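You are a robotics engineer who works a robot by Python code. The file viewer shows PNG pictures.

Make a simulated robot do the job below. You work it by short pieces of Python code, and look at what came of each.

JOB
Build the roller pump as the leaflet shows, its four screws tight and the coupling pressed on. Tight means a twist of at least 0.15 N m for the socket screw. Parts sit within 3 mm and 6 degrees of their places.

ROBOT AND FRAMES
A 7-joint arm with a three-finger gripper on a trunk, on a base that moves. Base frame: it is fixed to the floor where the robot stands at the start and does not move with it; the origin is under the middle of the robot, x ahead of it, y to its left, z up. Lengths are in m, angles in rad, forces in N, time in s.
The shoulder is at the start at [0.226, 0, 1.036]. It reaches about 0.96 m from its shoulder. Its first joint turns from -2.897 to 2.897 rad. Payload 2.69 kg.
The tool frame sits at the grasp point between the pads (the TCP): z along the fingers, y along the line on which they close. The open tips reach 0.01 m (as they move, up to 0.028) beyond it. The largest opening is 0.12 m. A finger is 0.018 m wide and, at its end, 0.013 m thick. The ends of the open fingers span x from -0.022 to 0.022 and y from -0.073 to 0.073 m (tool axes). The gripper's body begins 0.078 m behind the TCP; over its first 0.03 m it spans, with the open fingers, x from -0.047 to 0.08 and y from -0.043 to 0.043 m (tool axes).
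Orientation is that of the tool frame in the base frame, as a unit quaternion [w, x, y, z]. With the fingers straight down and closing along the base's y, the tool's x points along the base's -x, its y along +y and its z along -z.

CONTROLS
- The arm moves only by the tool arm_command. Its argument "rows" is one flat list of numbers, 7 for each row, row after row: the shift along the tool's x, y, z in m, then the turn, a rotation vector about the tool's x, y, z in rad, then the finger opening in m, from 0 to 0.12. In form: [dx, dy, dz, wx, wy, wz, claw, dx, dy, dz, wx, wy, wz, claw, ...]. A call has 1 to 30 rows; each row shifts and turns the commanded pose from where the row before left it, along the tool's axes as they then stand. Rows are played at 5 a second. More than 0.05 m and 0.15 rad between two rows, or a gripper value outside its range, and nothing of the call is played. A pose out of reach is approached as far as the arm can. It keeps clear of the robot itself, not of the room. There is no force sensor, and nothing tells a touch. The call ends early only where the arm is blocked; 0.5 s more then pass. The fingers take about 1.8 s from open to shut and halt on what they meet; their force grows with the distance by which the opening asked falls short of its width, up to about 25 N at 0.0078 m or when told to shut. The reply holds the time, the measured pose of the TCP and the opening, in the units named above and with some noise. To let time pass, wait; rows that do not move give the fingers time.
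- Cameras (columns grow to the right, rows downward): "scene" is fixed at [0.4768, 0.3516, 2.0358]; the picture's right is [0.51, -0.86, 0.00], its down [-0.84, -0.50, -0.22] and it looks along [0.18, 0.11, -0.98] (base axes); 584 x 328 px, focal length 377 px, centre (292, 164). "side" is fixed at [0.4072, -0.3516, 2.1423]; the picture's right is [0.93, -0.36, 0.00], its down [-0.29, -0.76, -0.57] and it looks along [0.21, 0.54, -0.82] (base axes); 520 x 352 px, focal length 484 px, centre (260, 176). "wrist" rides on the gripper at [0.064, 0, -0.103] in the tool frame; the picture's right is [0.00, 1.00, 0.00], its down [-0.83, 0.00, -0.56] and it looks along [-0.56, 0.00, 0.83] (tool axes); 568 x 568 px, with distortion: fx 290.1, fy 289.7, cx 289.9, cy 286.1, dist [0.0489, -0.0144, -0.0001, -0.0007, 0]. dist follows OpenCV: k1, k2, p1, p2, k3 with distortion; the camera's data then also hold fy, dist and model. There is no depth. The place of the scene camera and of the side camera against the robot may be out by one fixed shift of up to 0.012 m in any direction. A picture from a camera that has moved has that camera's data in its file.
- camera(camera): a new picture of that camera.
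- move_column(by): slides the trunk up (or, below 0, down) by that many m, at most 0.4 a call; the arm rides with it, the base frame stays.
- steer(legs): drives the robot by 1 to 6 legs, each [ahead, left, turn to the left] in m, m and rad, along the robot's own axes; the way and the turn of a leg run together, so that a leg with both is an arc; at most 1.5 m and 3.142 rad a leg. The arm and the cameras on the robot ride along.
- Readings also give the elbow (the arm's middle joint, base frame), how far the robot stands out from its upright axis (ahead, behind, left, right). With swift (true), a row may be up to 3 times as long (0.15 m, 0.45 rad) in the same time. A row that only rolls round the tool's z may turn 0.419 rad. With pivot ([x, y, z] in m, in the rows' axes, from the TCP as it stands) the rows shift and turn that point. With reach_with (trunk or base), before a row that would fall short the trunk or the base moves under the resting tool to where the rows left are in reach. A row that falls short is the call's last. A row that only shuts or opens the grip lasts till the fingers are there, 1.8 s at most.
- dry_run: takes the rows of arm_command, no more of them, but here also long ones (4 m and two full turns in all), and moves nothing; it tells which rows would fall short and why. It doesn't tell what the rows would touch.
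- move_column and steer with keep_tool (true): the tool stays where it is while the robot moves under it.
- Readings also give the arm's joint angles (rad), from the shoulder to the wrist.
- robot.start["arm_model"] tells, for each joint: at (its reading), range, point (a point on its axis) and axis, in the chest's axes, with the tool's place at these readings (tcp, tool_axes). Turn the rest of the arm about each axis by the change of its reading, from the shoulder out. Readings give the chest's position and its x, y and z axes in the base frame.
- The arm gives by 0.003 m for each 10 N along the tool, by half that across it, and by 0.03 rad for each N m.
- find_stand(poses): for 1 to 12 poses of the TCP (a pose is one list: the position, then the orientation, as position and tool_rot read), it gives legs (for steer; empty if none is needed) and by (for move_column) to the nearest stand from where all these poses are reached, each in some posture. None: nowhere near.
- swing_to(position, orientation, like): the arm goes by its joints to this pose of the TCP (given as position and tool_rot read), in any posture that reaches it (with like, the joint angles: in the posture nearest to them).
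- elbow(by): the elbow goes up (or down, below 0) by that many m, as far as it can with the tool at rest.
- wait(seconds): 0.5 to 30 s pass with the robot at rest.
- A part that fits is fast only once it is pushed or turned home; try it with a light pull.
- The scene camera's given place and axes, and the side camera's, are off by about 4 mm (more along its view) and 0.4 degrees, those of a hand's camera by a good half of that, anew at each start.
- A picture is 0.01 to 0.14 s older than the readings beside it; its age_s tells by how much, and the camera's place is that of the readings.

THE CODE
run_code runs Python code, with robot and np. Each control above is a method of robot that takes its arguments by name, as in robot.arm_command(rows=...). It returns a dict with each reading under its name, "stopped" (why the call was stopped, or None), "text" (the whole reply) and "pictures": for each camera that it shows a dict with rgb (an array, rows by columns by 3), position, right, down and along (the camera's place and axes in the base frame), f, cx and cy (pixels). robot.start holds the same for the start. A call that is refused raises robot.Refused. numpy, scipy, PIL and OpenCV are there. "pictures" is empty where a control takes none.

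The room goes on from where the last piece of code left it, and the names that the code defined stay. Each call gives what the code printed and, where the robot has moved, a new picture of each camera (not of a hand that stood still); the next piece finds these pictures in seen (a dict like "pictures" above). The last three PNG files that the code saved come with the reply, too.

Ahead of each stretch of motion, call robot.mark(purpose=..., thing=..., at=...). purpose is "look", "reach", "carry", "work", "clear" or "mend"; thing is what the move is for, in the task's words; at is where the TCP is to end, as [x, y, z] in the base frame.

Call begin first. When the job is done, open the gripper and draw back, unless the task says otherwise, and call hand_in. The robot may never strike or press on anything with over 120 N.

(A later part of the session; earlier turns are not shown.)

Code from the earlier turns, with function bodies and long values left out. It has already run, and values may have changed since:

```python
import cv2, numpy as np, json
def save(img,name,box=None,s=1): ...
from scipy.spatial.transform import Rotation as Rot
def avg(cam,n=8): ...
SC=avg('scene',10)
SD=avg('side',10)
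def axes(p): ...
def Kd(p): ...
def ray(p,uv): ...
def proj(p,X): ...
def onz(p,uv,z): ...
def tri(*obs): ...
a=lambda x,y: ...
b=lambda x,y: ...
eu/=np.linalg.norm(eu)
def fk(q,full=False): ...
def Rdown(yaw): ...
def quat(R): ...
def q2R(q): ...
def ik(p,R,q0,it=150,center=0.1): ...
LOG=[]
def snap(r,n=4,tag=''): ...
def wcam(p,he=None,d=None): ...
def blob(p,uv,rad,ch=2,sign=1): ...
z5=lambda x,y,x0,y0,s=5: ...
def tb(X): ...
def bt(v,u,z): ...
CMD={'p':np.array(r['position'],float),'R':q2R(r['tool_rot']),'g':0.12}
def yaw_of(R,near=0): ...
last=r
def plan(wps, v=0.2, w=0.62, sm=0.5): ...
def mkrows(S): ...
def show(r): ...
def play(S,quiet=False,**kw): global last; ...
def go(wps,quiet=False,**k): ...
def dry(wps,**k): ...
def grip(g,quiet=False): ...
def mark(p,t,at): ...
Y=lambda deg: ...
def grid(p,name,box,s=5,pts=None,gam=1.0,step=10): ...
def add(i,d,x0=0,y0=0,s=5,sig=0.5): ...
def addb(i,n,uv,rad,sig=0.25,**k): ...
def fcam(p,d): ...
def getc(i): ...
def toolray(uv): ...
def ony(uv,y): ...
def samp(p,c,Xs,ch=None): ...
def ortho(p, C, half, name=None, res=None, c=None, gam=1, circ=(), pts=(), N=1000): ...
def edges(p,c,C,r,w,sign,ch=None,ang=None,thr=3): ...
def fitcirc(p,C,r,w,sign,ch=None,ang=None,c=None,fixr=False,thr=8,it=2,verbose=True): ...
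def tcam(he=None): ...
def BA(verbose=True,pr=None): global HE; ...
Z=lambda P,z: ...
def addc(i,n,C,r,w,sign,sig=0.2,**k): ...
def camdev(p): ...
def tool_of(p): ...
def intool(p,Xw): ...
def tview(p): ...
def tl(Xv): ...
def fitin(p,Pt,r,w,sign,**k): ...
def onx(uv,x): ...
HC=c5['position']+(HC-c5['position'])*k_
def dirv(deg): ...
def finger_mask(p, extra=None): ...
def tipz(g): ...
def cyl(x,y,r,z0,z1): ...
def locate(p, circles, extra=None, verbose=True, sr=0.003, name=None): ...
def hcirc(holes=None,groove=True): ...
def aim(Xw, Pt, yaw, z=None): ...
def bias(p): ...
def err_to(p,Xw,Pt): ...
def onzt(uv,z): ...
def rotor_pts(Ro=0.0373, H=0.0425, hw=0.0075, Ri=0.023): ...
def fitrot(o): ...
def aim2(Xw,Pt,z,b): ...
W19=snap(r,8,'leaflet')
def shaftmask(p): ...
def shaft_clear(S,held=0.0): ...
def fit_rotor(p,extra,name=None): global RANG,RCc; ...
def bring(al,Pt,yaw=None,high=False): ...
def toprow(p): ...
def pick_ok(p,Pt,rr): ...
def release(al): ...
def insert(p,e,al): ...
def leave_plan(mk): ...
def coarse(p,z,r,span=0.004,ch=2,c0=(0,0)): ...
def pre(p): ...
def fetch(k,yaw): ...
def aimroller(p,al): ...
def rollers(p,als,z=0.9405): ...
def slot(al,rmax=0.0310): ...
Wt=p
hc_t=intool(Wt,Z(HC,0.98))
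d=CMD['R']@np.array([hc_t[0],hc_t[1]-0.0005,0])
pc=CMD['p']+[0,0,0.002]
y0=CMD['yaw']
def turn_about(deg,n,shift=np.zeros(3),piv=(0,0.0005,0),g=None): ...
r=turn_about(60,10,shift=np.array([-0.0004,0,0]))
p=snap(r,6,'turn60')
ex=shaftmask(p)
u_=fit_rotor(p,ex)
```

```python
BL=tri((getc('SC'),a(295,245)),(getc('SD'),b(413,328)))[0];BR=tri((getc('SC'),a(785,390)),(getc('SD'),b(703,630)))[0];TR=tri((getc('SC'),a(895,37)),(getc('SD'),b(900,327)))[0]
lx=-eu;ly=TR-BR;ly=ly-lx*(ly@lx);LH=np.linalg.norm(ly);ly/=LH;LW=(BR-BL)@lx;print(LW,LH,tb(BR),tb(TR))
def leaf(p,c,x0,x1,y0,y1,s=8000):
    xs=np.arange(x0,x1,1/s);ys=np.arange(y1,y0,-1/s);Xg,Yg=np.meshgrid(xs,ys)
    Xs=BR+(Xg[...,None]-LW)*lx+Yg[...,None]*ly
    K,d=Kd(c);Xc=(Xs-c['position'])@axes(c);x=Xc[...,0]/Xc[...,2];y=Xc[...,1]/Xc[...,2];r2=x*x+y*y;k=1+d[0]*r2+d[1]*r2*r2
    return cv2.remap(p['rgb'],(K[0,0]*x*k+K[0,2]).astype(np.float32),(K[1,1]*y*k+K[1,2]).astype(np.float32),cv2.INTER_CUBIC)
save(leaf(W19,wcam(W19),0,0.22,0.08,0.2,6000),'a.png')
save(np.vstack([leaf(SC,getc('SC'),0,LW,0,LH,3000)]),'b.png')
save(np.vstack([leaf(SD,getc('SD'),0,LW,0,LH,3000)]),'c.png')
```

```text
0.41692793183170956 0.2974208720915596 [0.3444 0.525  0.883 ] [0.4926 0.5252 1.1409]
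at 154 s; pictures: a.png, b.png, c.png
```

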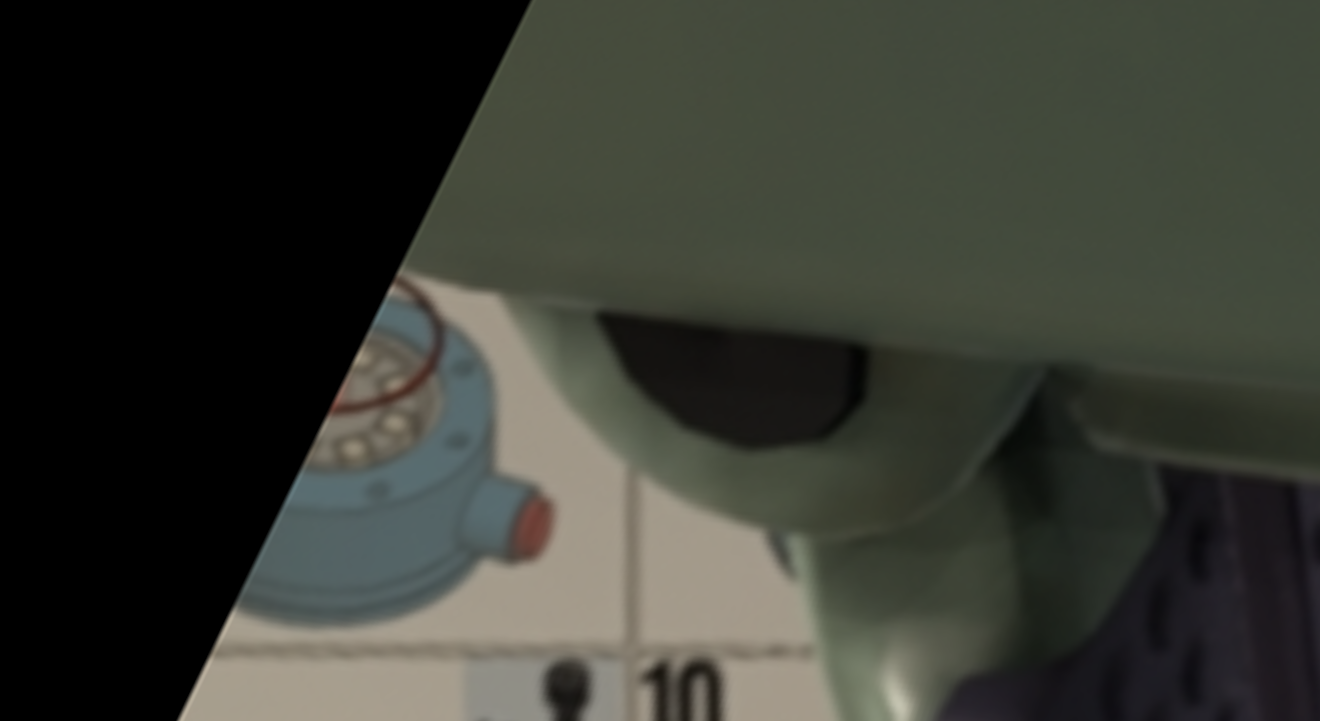

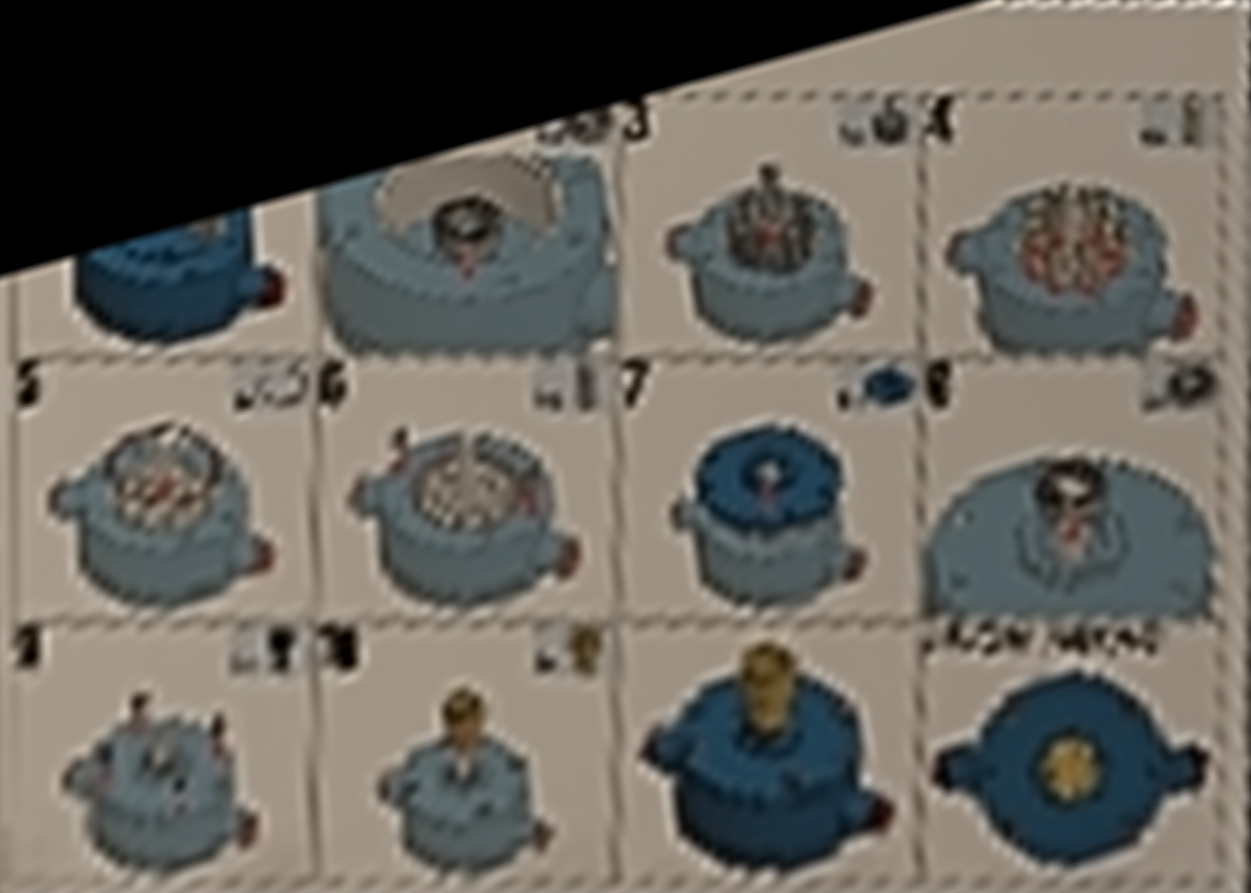

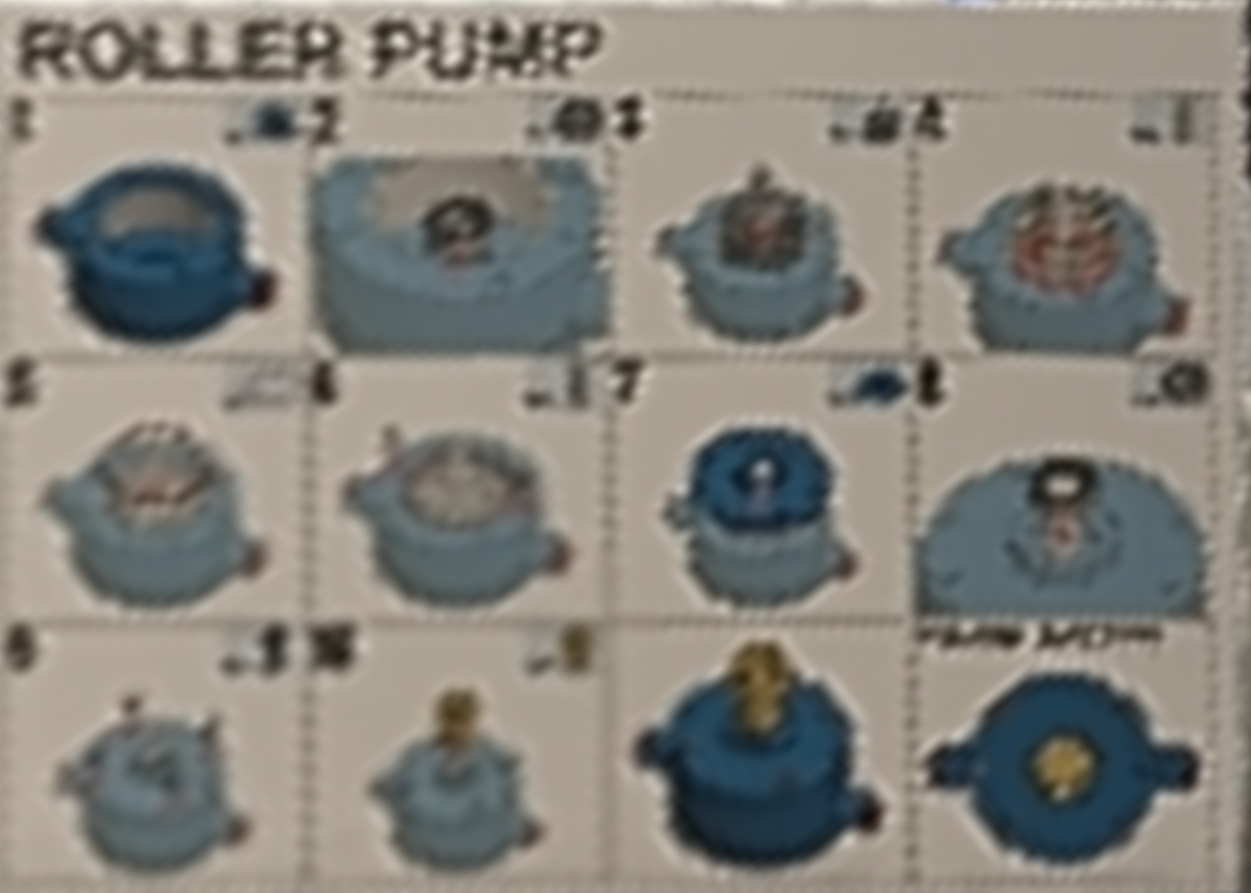

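```python
mark('work','rotor',CMD['p'])
r=turn_about(-4.8,2,shift=np.array([0.0002,-0.0003,0]))
p0_=CMD['p'].copy()
mark('clear','rotor',Z(p0_,1.04))
go([(p0_+[0,0,-0.002],None,None,0.02),(None,None,0.03),(Z(p0_,1.04),None,None,0.12)],sm=0.2)
p=snap(last,8,'rollers top');ex=shaftmask(p);locate(p,hcirc(),ex)
RANG=0;RCc=Z(HC,0.942);u_=fit_rotor(p,ex)
rollers(p,range(0,360,45),0.9412);Wt=p
ortho(p,Z(HC,0.9412),0.048,'a.png',gam=0.8,circ=[(Z(HC,0.9412)+0.0305*dirv(al),0.007) for al in range(0,360,45)],N=900);
```

```text
t 154.6 stop None tb [0.4047 0.3572 0.9884] err mm [-0.5  0.2 -3.6] rot [-0.0014  0.0025  0.0003] yaw -223.5 grip 0.0148 q [1.045, 1.857, -1.393, 1.45, -1.3, 1.778, 1.223] trunk 0.0
t 156.1 stop None tb [0.4049 0.3567 1.0388] err mm [-0.2 -0.2 -1.2] rot [ 0.0014 -0.0025  0.0022] yaw -223.5 grip 0.0299 q [1.019, 1.906, -1.337, 1.372, -1.276, 1.852, 1.199] trunk 0.0
locate d mm/mrad [-1.03 -1.29  0.32  2.04  3.62 -2.46] n 412 in 341 mad 0.095 dr [-0.26 -0.28 -0.09 -0.   -0.12 -0.23  0.09 -0.01]
rotor [0.4023 0.3563 0.942 ] ang 0.49 n 160 in 136
0 R 32.22 t 0.5 r 6.91 76
45 R 31.6 t 0.25 r 6.89 70
90 R 31.51 t -0.01 r 6.97 47
135 R 31.13 t 0.15 r 7.89 33
180 R 32.11 t 0.48 r 7.03 55
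225 R 32.32 t 0.31 r 6.49 26
270 R 34.1 t 0.31 r 5.97 54
315 R 34.07 t 0.31 r 6.57 70
at 156 s; pictures: scene, wrist, side, a.png
```

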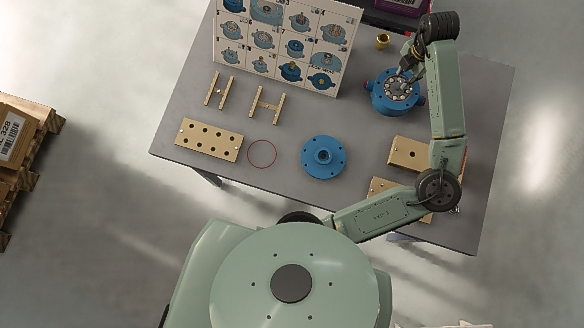

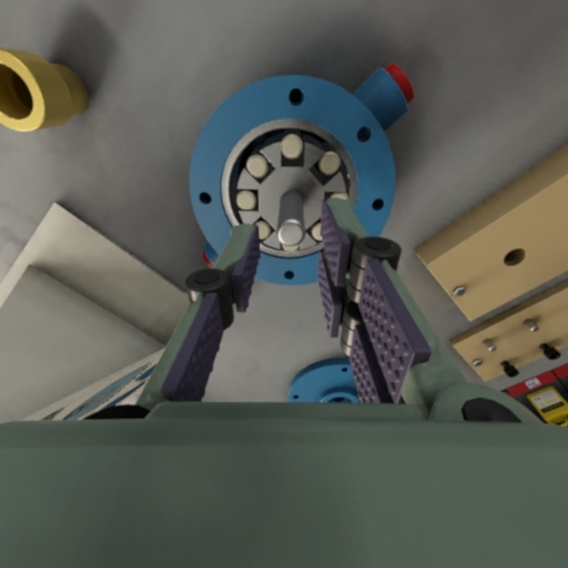

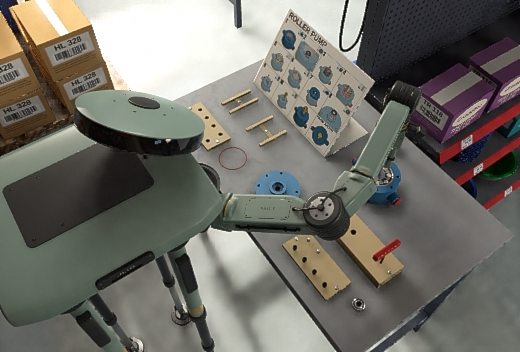

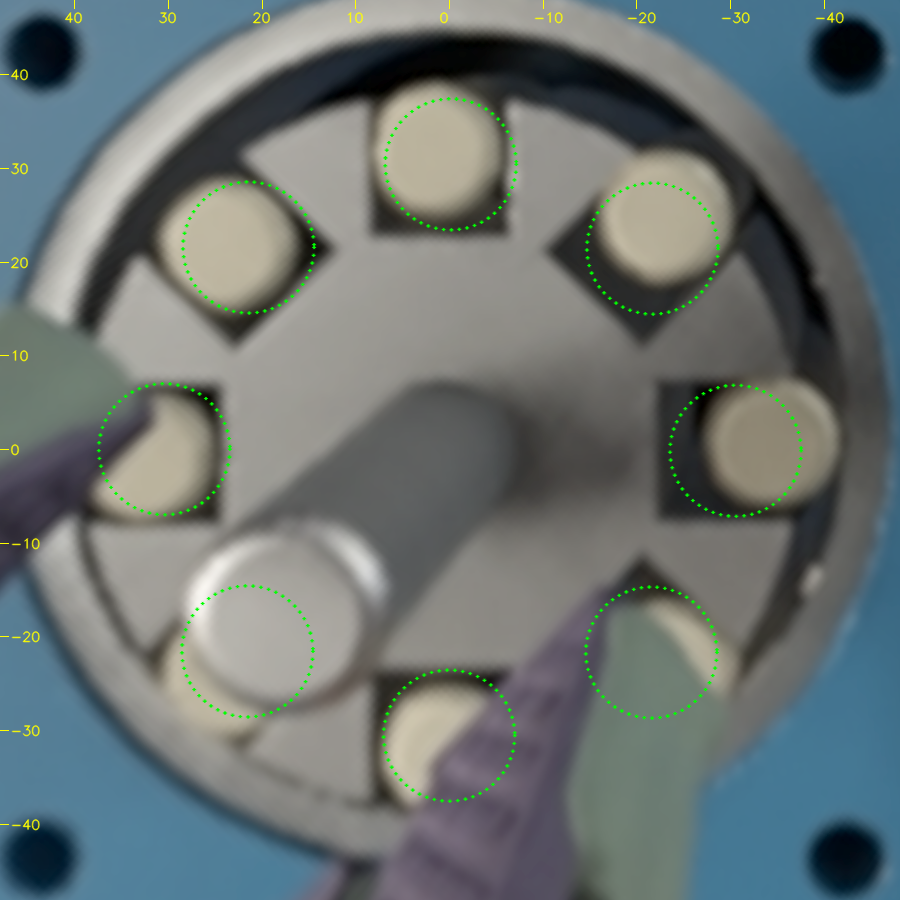

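```python
tg=bt(0.315,0.795,1.035)
wp=[(bt(0.31,0.47,1.04),Y(-232),None),(tg,Y(-255),None)]
dry(wp,v=0.22)
mark('look','leaflet',tg)
r=go(wp,v=0.22)
WL=snap(r,16,'leaflet close')
save(leaf(WL,wcam(WL),0.11,0.2,0.095,0.175,14000),'a.png')
save(leaf(WL,wcam(WL),0.01,0.1,0.095,0.175,14000),'b.png')
```

```text
14 every row is in reach
t 159.4 stop None tb [0.3159 0.7939 1.0328] err mm [ 1.1 -0.9 -2.2] rot [-0.0007  0.0027 -0.0019] yaw -255.0 grip 0.0299 q [0.262, 2.04, -1.452, 1.485, -1.105, 1.717, 2.602] trunk 0.0
at 159 s; pictures: scene, wrist, side, a.png, b.png
```

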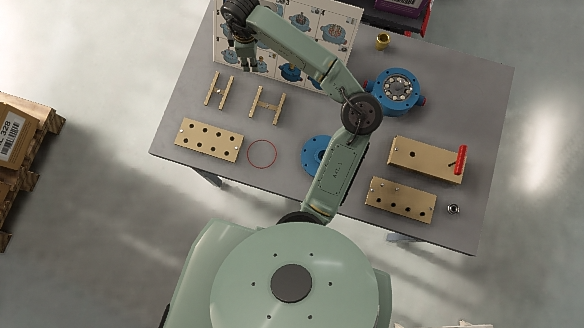

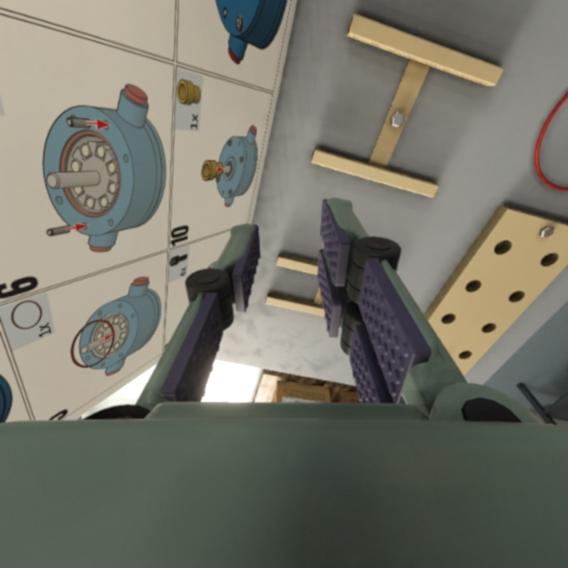

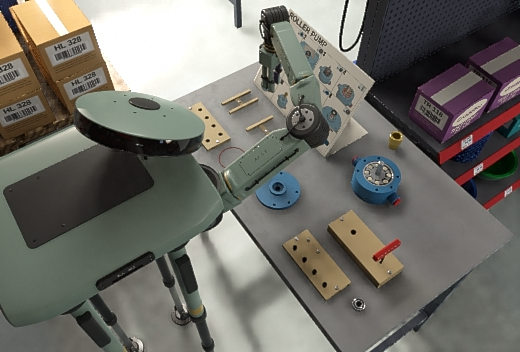

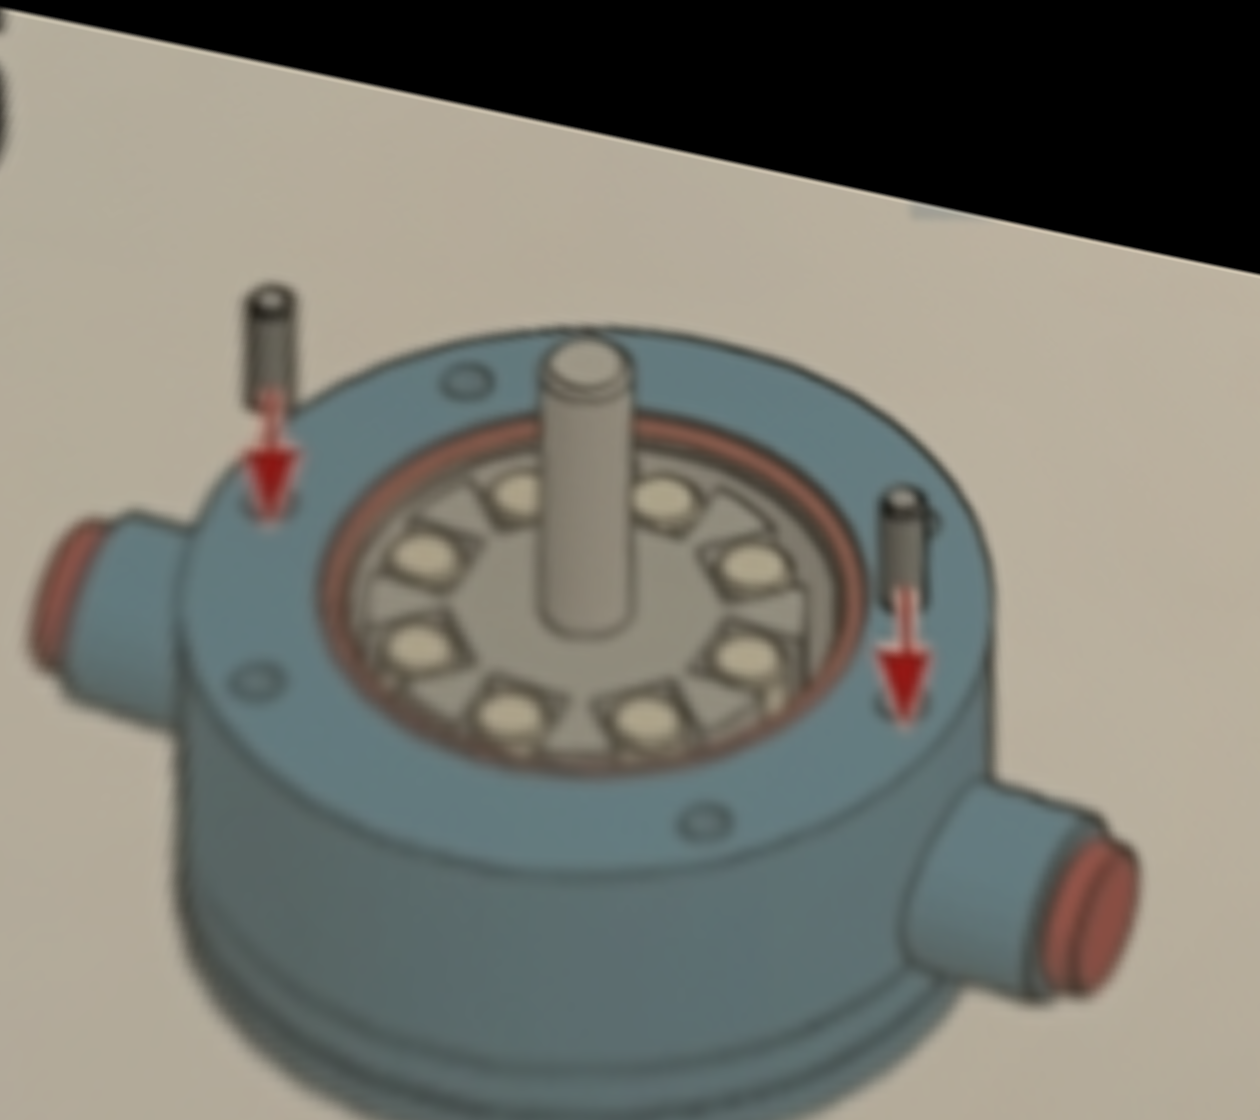

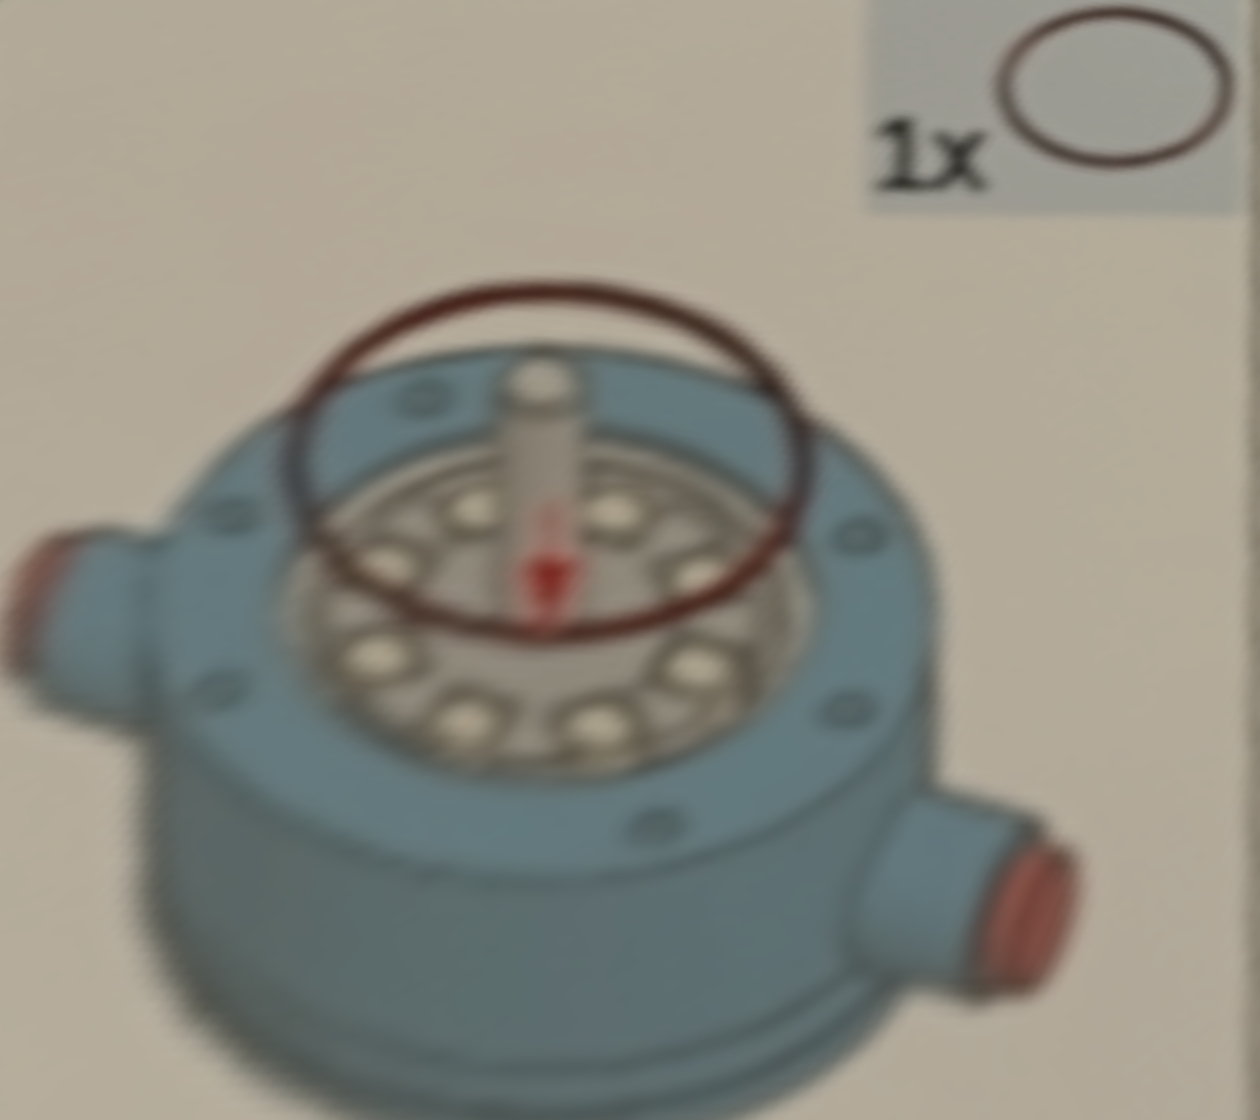

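```python
CMD['tilt']=np.zeros(2)
def Rof(yaw,tl_): return Rot.from_rotvec([tl_[0],tl_[1],0]).as_matrix()@Rdown(yaw)
def plan(wps,v=0.2,w=0.62,sm=0.5):
    # wps: (pos,yaw,grip[,speed[,tilt]]); None keeps the value
    P=[np.r_[CMD['p'],CMD['yaw'],CMD['g'],CMD['tilt']]];ts=[0]
    for wp in wps:
        s=P[-1].copy()
        if wp[0] is not None: s[:3]=wp[0]
        if wp[1] is not None: s[3]=wp[1]
        if wp[2] is not None: s[4]=wp[2]
        if len(wp)>4 and wp[4] is not None: s[5:7]=wp[4][:2]
        vv=wp[3] if len(wp)>3 and wp[3] is not None else v
        d=np.linalg.norm(s[:3]-P[-1][:3]);dtl=np.linalg.norm(s[5:]-P[-1][5:])
        ww=w if d+dtl>1e-6 else max(w,1.8)
        dt=max(d/vv,np.hypot(s[3]-P[-1][3],dtl)/ww,abs(s[4]-P[-1][4])/0.065,0.05)
        P.append(s);ts.append(ts[-1]+dt)
    P=np.array(P);Tt=ts[-1]+sm;n=max(1,int(np.ceil(Tt/0.2-1e-6)));out=[]
    for i in range(1,n+1):
        t=Tt*i/n;tt=np.linspace(t-sm,t,21)
        out.append([np.interp(tt,ts,P[:,j]).mean() for j in range(7)])
    return np.array(out)
def mkrows(S):
    p=CMD['p'].copy();R=CMD['R'].copy();rows=[];st=[]
    for s in S:
        tl_=s[5:7] if len(s)>5 else CMD['tilt']
        R2=Rof(s[3],tl_);d=R.T@(s[:3]-p);wv=Rot.from_matrix(R.T@R2).as_rotvec()
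        d[np.abs(d)<1e-9]=0;wv[np.abs(wv)<1e-9]=0
        rows.append([*map(float,d),*map(float,wv),float(np.clip(s[4],0,0.12))]);p=s[:3].copy();R=R2;st.append((p,R,s[3],s[4],np.array(tl_)))
    return rows,st
def play(S,quiet=False,**kw):
    global last
    rows,st=mkrows(S)
    for i in range(0,len(rows),30):
        r=robot.arm_command(rows=[x for row in rows[i:i+30] for x in row],**kw)
        j=min(i+30,len(rows))-1
        CMD['p'],CMD['R'],CMD['yaw'],CMD['g'],CMD['tilt']=st[j][0].copy(),st[j][1],st[j][2],st[j][3],st[j][4]
        last=r
        if r['stopped']:
            print('STOPPED',r['text']);show(r);raise RuntimeError('stopped')
    if not quiet: show(r)
    return r
def dryS(S):
    rows,st=mkrows(S);print(len(rows),robot.dry_run(rows=[x for row in rows[:30] for x in row])['text'])
# where the two rollers stand, from the last three views
for p_ in [l for l in LOG if l['tag'] in('turn60','rollers top')]:
    pass
RL={}
for al in (270,315):
    for zz in (0.9412,0.9422):
        C_,r_,E_=fitcirc(Wt,Z(HC,zz)+0.0337*dirv(al),0.0058,0.0009,0,ch=0,verbose=False,thr=2);d=C_-HC
        print(al,zz,'R',d@dirv(al)*1e3,'t',d@dirv(al+90)*1e3,'r',r_*1e3,len(E_));RL[al]=C_
Ld=dirv(202);TL=np.radians(30)*np.cross([0,0,1],Ld);YN=Y(-23);RN=Rof(YN,TL);GN=0.07
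CN=np.array([0.0082,-0.0472,0.027]);print('down in tool',RN.T@[0,0,-1])
def box_pts(x0,x1,y0,y1,z0,z1,n=7): return np.array([(x,y,z) for x in np.linspace(x0,x1,n) for y in np.linspace(y0,y1,n) for z in np.linspace(z0,z1,2*n)])
def hand_pts(g):
    h=g/2;zt=tipz(g)+0.0015
    return {'single':box_pts(-.009,.009,-h-.013,-h,zt-.05,zt),'sk':box_pts(-.012,.012,-h-.019,-h,-.078,zt-.047),'double':box_pts(-.022,.022,h,h+.013,zt-.05,zt),'dk':box_pts(-.025,.025,h,h+.019,-.078,zt-.047),'body':box_pts(-.047,.08,-.043,.043,-.13,-.078)}
def dshaft(Pw):
    dx=np.hypot(*(Pw-HC)[:,:2].T)-0.008;dz=Pw[:,2]-0.999
    return np.where((dx>0)|(dz>0),np.hypot(np.maximum(dx,0),np.maximum(dz,0)),np.maximum(dx,dz)).min()
for al in (270,315):
    for dr,dt_ in ((0.001,0.0025),(-0.003,-0.004)):
        tcp=RL[al]+dr*dirv(al)+dt_*dirv(al+90)-RN@CN
        print(al,{k:(round(dshaft(tcp+v@RN.T)*1e3,1),round(((tcp+v@RN.T)[:,2].min()-HC[2])*1e3,1)) for k,v in hand_pts(GN).items()})
BIAS=np.array([-0.0022,-0.0012,0])
h0=RL[270]+0.001*dirv(270)+0.0025*dirv(0)-RN@CN-BIAS+[0,0,0.005]
up=-RN[:,2]
S=plan([(bt(0.27,0.58,1.06),Y(-160),0.05),(h0+0.075*up+[0,0,0.015],YN,GN,None,TL),(h0+0.02*up,None,None,0.1),(h0,None,None,0.05)],w=1.2)
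def path_clear(S):
    return min(dshaft(s[:3]+np.concatenate(list(hand_pts(s[4]).values()))@Rof(s[3],s[5:7]).T) for s in S)
print('clear',path_clear(S),len(S));dryS(S)
```

```text
270 0.9412 R 34.31593386111054 t 0.31528328296492547 r 6.449564543514413 61
270 0.9422 R 34.27113178310056 t 0.5172747223797327 r 6.351206783331539 70
315 0.9412 R 34.03259605904397 t 0.717433641022239 r 6.484602828901615 89
315 0.9422 R 33.923224338457516 t 0.7827318359423171 r 6.518850913944718 84
down in tool [ 0.3545 -0.3526  0.866 ]
270 {'single': (np.float64(16.8), np.float64(-3.0)), 'sk': (np.float64(28.4), np.float64(34.5)), 'double': (np.float64(24.4), np.float64(21.7)), 'dk': (np.float64(24.9), np.float64(61.3)), 'body': (np.float64(57.3), np.float64(64.9))}
270 {'single': (np.float64(12.0), np.float64(-3.0)), 'sk': (np.float64(27.8), np.float64(34.5)), 'double': (np.float64(26.0), np.float64(21.7)), 'dk': (np.float64(26.9), np.float64(61.3)), 'body': (np.float64(59.9), np.float64(64.9))}
315 {'single': (np.float64(13.7), np.float64(-3.0)), 'sk': (np.float64(11.6), np.float64(34.5)), 'double': (np.float64(43.3), np.float64(21.7)), 'dk': (np.float64(43.1), np.float64(61.3)), 'body': (np.float64(44.7), np.float64(64.9))}
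315 {'single': (np.float64(12.5), np.float64(-3.0)), 'sk': (np.float64(12.5), np.float64(34.5)), 'double': (np.float64(39.2), np.float64(21.7)), 'dk': (np.float64(39.2), np.float64(61.3)), 'body': (np.float64(47.4), np.float64(64.9))}
clear 0.01690656730957438 26
26 every row is in reach
at 159 s; pictures: scene, wrist, side
```

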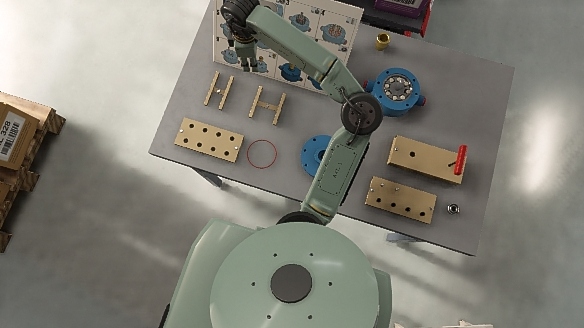

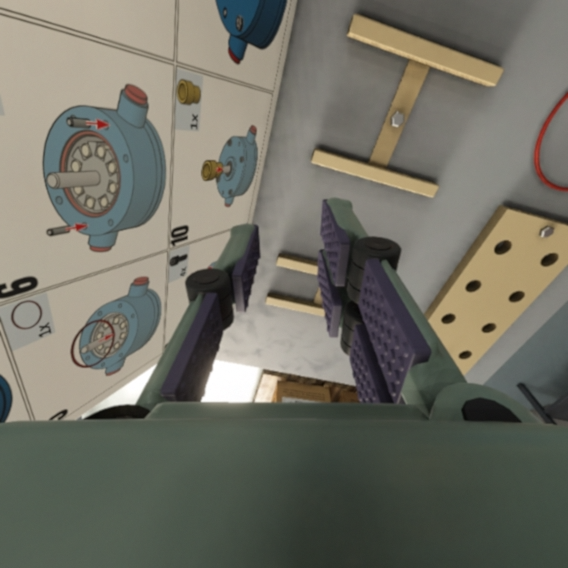

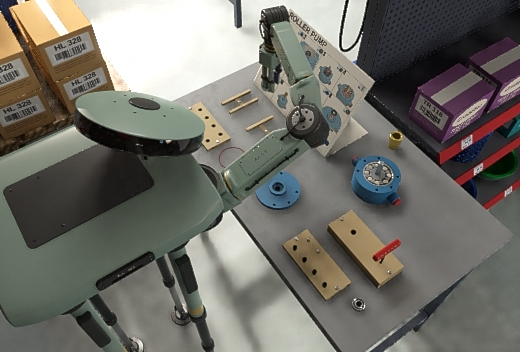

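```python
mark('mend','roller',h0)
r=play(S,swift=True)
p=snap(r,8,'nudge hover');ex=shaftmask(p);locate(p,hcirc(),ex,name='b.png')
print('bias',bias(p))
def nudge_view(p,al,name='a.png'):
    t_,R_=tool_of(p);cn=t_+R_@CN;d=cn-RL[al]
    print('corner rel roller: r',round(float(d@dirv(al))*1e3,2),'t',round(float(d@dirv(al+90))*1e3,2),'z',round(float(cn[2]-0.942)*1e3,2))
    c=wcam(p);uv=proj(c,cn)
    grid(p,name,(uv[0]-60,uv[1]-70,uv[0]+80,uv[1]+50),8,[proj(c,Z(RL[al],0.942)+0.0058*np.array([dirv(t) for t in range(0,360,15)])),[uv],[proj(c,Z(cn,0.942))]],gam=0.7)
    return cn
cn=nudge_view(p,270)
```

```text
t 165.0 stop None tb [0.4167 0.3527 0.989 ] err mm [ 0.7 -1.3 -1.1] rot [-0.0006  0.0063 -0.0046] yaw -23.0 grip 0.0691 q [1.26, 1.511, -1.105, 1.794, -1.6, 1.525, -2.215] trunk 0.0
locate d mm/mrad [-3.26 -0.95  0.87  0.87 -2.16 -0.18] n 425 in 395 mad 0.059 dr [ 0.01  0.06 -0.15 -0.06 -0.26 -0.23 -0.02 -0.25]
bias [-0.0025 -0.0023 -0.0003]
corner rel roller: r 1.87 t 1.62 z 4.93
at 165 s; pictures: scene, wrist, side, b.png, a.png
```

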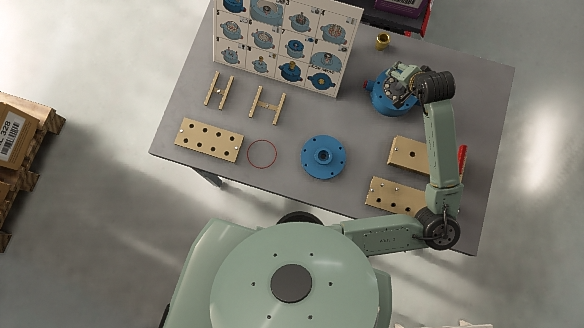

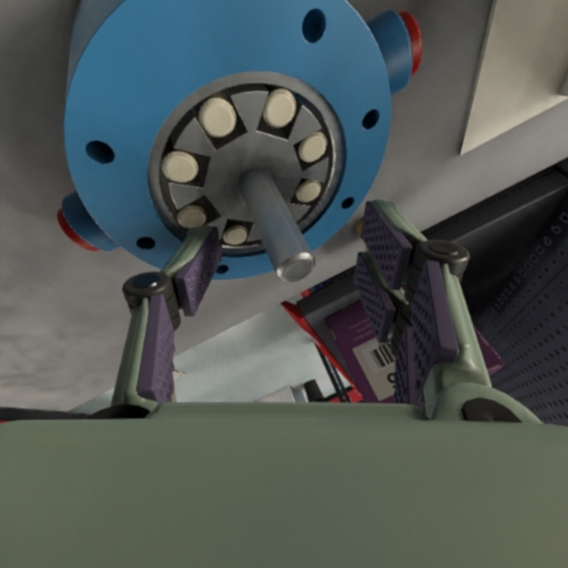

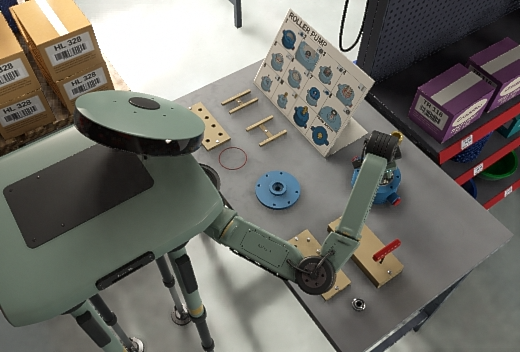

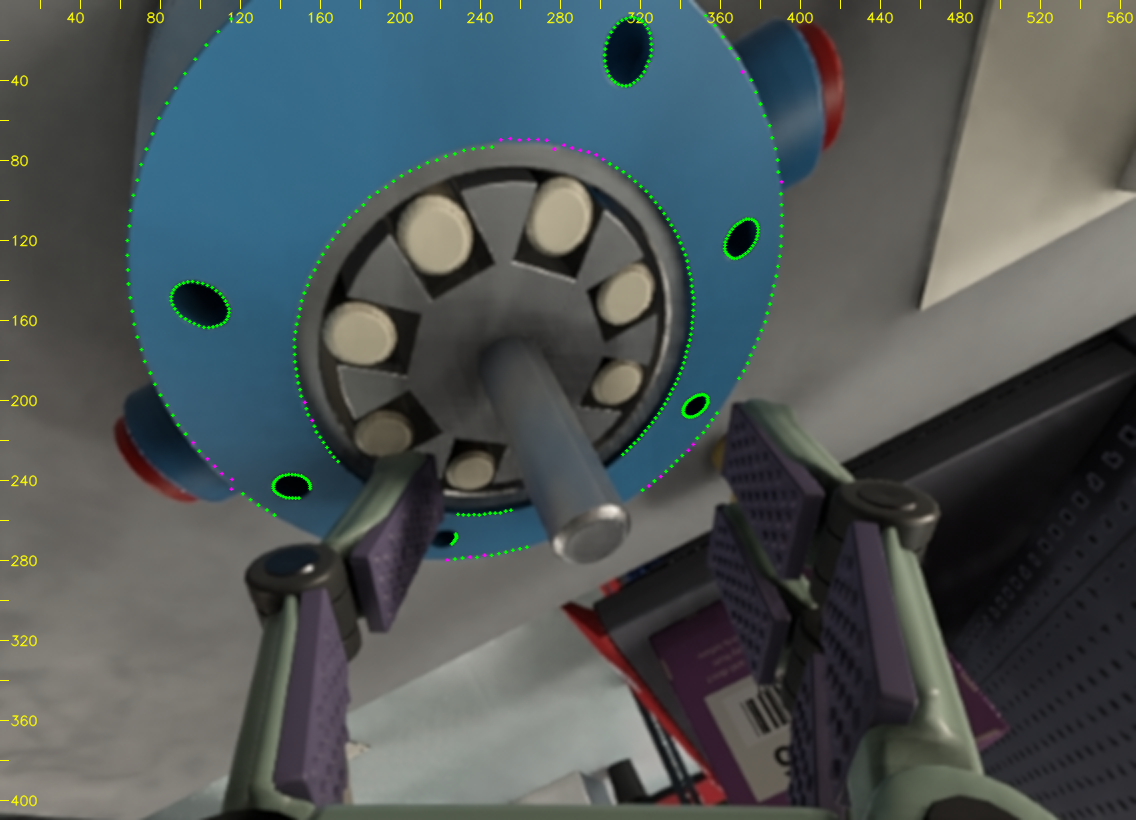

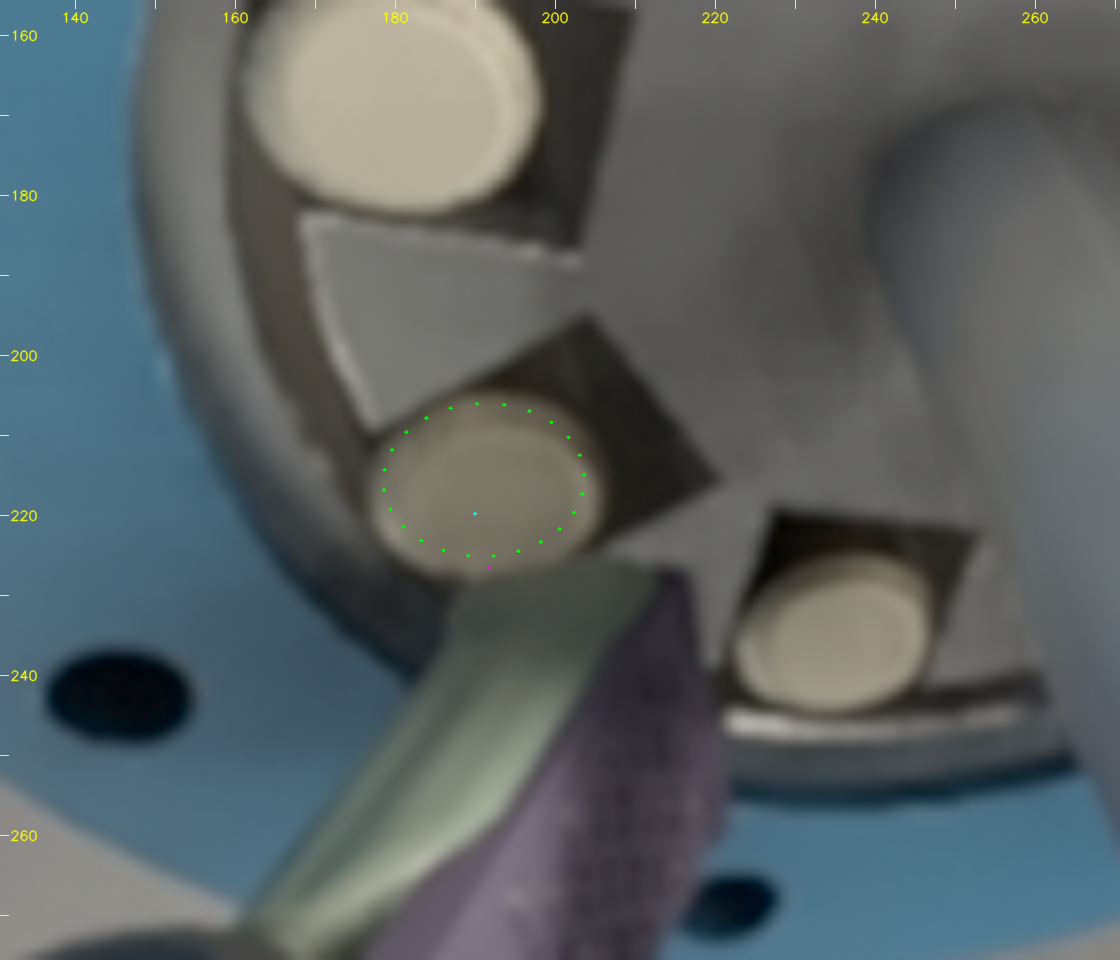

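```python
Wn=p
for zz in (0.941,0.942,0.943):
    out=[]
    for al in (0,45,180,225,270,315):
        A_=fitcirc(Wn,Z(HC,zz)+(0.034 if al>260 else 0.032)*dirv(al),0.0068,0.002,-1,ch=0,verbose=False)[0];B_=fitcirc(Wt,Z(HC,zz)+(0.034 if al>260 else 0.032)*dirv(al),0.0068,0.002,-1,ch=0,verbose=False)[0]
        out.append(np.round((tb(A_)-tb(B_))[:2]*1e3,1))
    print(zz,out)
RANG=0.5;RCc=Z(HC,0.942);fit_rotor(Wn,shaftmask(Wn))
tg=CMD['p']-0.0007*dirv(270)+[0,0,-0.007]
mark('mend','roller',tg)
r=go([(tg,None,None,0.012)],sm=0.2)
p=snap(r,8,'nudge touch');locate(p,hcirc(),shaftmask(p));print('bias',bias(p));cn=nudge_view(p,270)
```

```text
0.941 [array([ 2.3, -1.4]), array([1.3, 0. ]), array([ 0.8, -0.2]), array([ 0.5, -1.4]), array([ 0.9, -0.2]), array([ 1.2, -0.1])]
0.942 [array([ 1.3, -1.1]), array([0.2, 0.2]), array([-0.,  0.]), array([-0.5, -1. ]), array([-0.1,  0.2]), array([0.1, 0.2])]
0.943 [array([ 6.1, -1.3]), array([0.2, 0.6]), array([-0.9,  0.2]), array([-1.4, -0.7]), array([-1.1,  0.6]), array([-0.6,  0. ])]
rotor [0.4034 0.3561 0.942 ] ang 0.53 n 218 in 185
t 166.4 stop None tb [0.4122 0.3542 0.9827] err mm [-3.8 -1.6 -0.4] rot [-0.0008  0.0001 -0.0058] yaw -23.0 grip 0.0697 q [1.272, 1.499, -1.114, 1.819, -1.614, 1.513, -2.208] trunk 0.0
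locate d mm/mrad [-1.2  -0.87  1.01 -0.84 -3.05  0.42] n 418 in 393 mad 0.074 dr [-0.    0.06 -0.09 -0.07 -0.31 -0.22 -0.01 -0.25]
bias [-0.005  -0.0025  0.0006]
corner rel roller: r 0.96 t -0.59 z -1.16
at 166 s; pictures: scene, wrist, side, a.png
```

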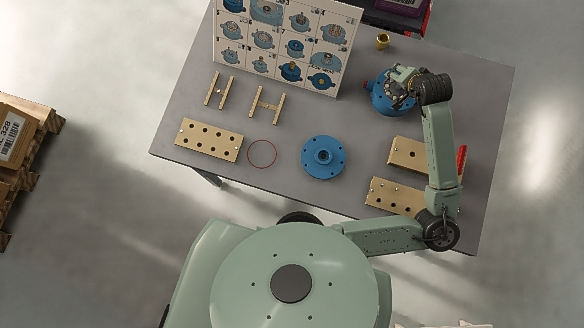

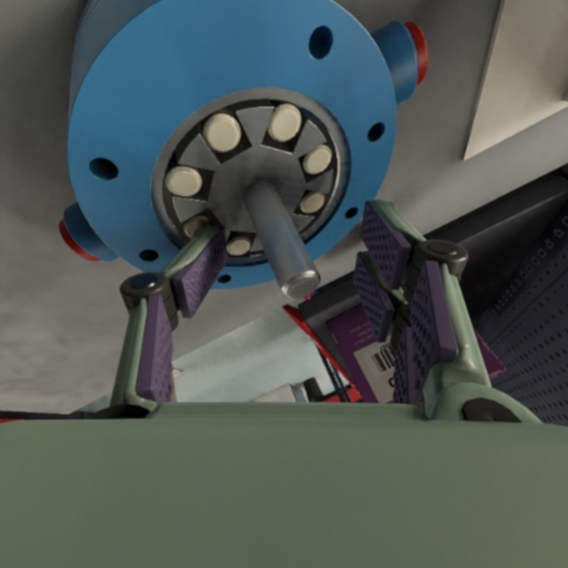

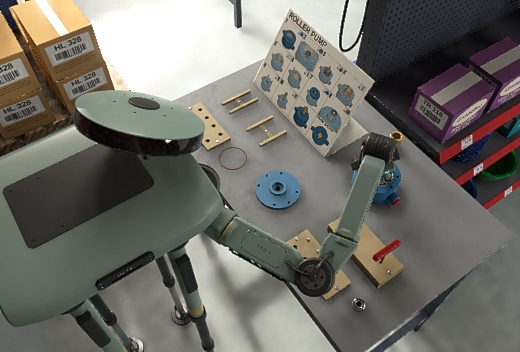

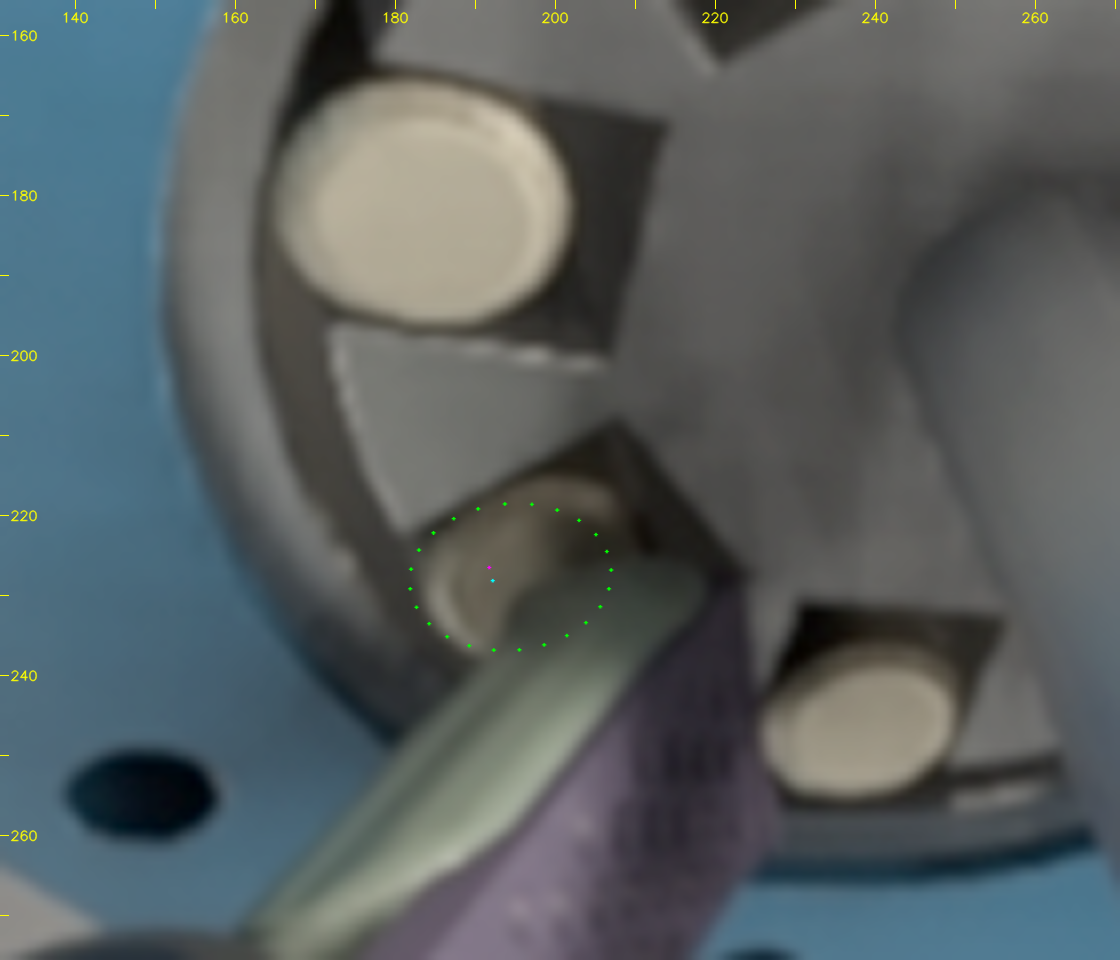

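```python
t_d=dirv(0);r_d=dirv(270);p0_=CMD['p'].copy()
p1=p0_-0.0025*t_d+0.001*r_d;p2=p1-0.0035*t_d-0.0035*r_d
mark('mend','roller',p2)
r=go([(p1,None,None,0.006),(p2,None,None,0.006)],sm=0.2)
pa=snap(r,6,'nudge drag');locate(pa,hcirc(),shaftmask(pa));print('bias',bias(pa));cn=nudge_view(pa,270,'b.png')
r=go([(p2+[0,0,0.008],None,None,0.03)],sm=0.2)
p=snap(r,8,'nudge up');ex=shaftmask(p);locate(p,hcirc(),ex);print('bias',bias(p));cn=nudge_view(p,270)
fit_rotor(p,ex)
def rollersH(p,als,z=0.942):
    for al in als:
        best=None
        for R0_ in (0.0305,0.032,0.034):
            C_,r_,E_=fitcirc(p,Z(HC,z)+R0_*dirv(al+RANG),0.0068,0.0018,-1,ch=0,verbose=False,fixr=True)
            if best is None or len(E_)>best[1]: best=(C_,len(E_))
        d=best[0]-HC;d2=best[0]-RCc;RL[al]=best[0]
        print(al,'housing R',round(float(d@dirv(al))*1e3,2),'t',round(float(d@dirv(al+90))*1e3,2),' rotor R',round(float(d2@dirv(al+RANG))*1e3,2),'n',best[1])
rollersH(p,[225,270,315])
```

```text
t 168.4 stop None tb [0.4083 0.3571 0.9823] err mm [-1.9 -0.7 -0.8] rot [-0.0002 -0.0065 -0.0025] yaw -23.0 grip 0.0695 q [1.281, 1.496, -1.112, 1.841, -1.614, 1.513, -2.197] trunk 0.0
locate d mm/mrad [-2.1  -0.93  1.09  0.03  0.31 -1.71] n 423 in 401 mad 0.075 dr [-0.05  0.05 -0.   -0.11 -0.31 -0.29 -0.   -0.29]
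bias [-0.004  -0.0016  0.0003]
corner rel roller: r -2.16 t -5.23 z -1.54
t 169.3 stop None tb [0.4089 0.3577 0.9911] err mm [-1.4  0.  -0. ] rot [ 0.0005 -0.0023 -0.0038] yaw -23.0 grip 0.0695 q [1.278, 1.508, -1.101, 1.831, -1.6, 1.522, -2.196] trunk 0.0
locate d mm/mrad [-2.85 -1.77 -0.22  0.45 -2.23 -1.58] n 424 in 396 mad 0.072 dr [-0.03  0.05 -0.22 -0.09 -0.28 -0.28 -0.02 -0.28]
bias [-0.0042 -0.0018 -0.0002]
corner rel roller: r -2.15 t -5.6 z 5.91
rotor [0.4035 0.3561 0.942 ] ang 0.58 n 199 in 157
225 housing R 32.52 t 0.59  rotor R 33.78 n 79
270 housing R 32.49 t 2.95  rotor R 33.11 n 32
315 housing R 33.73 t 1.38  rotor R 33.32 n 75
at 169 s; pictures: scene, wrist, side, b.png, a.png
```

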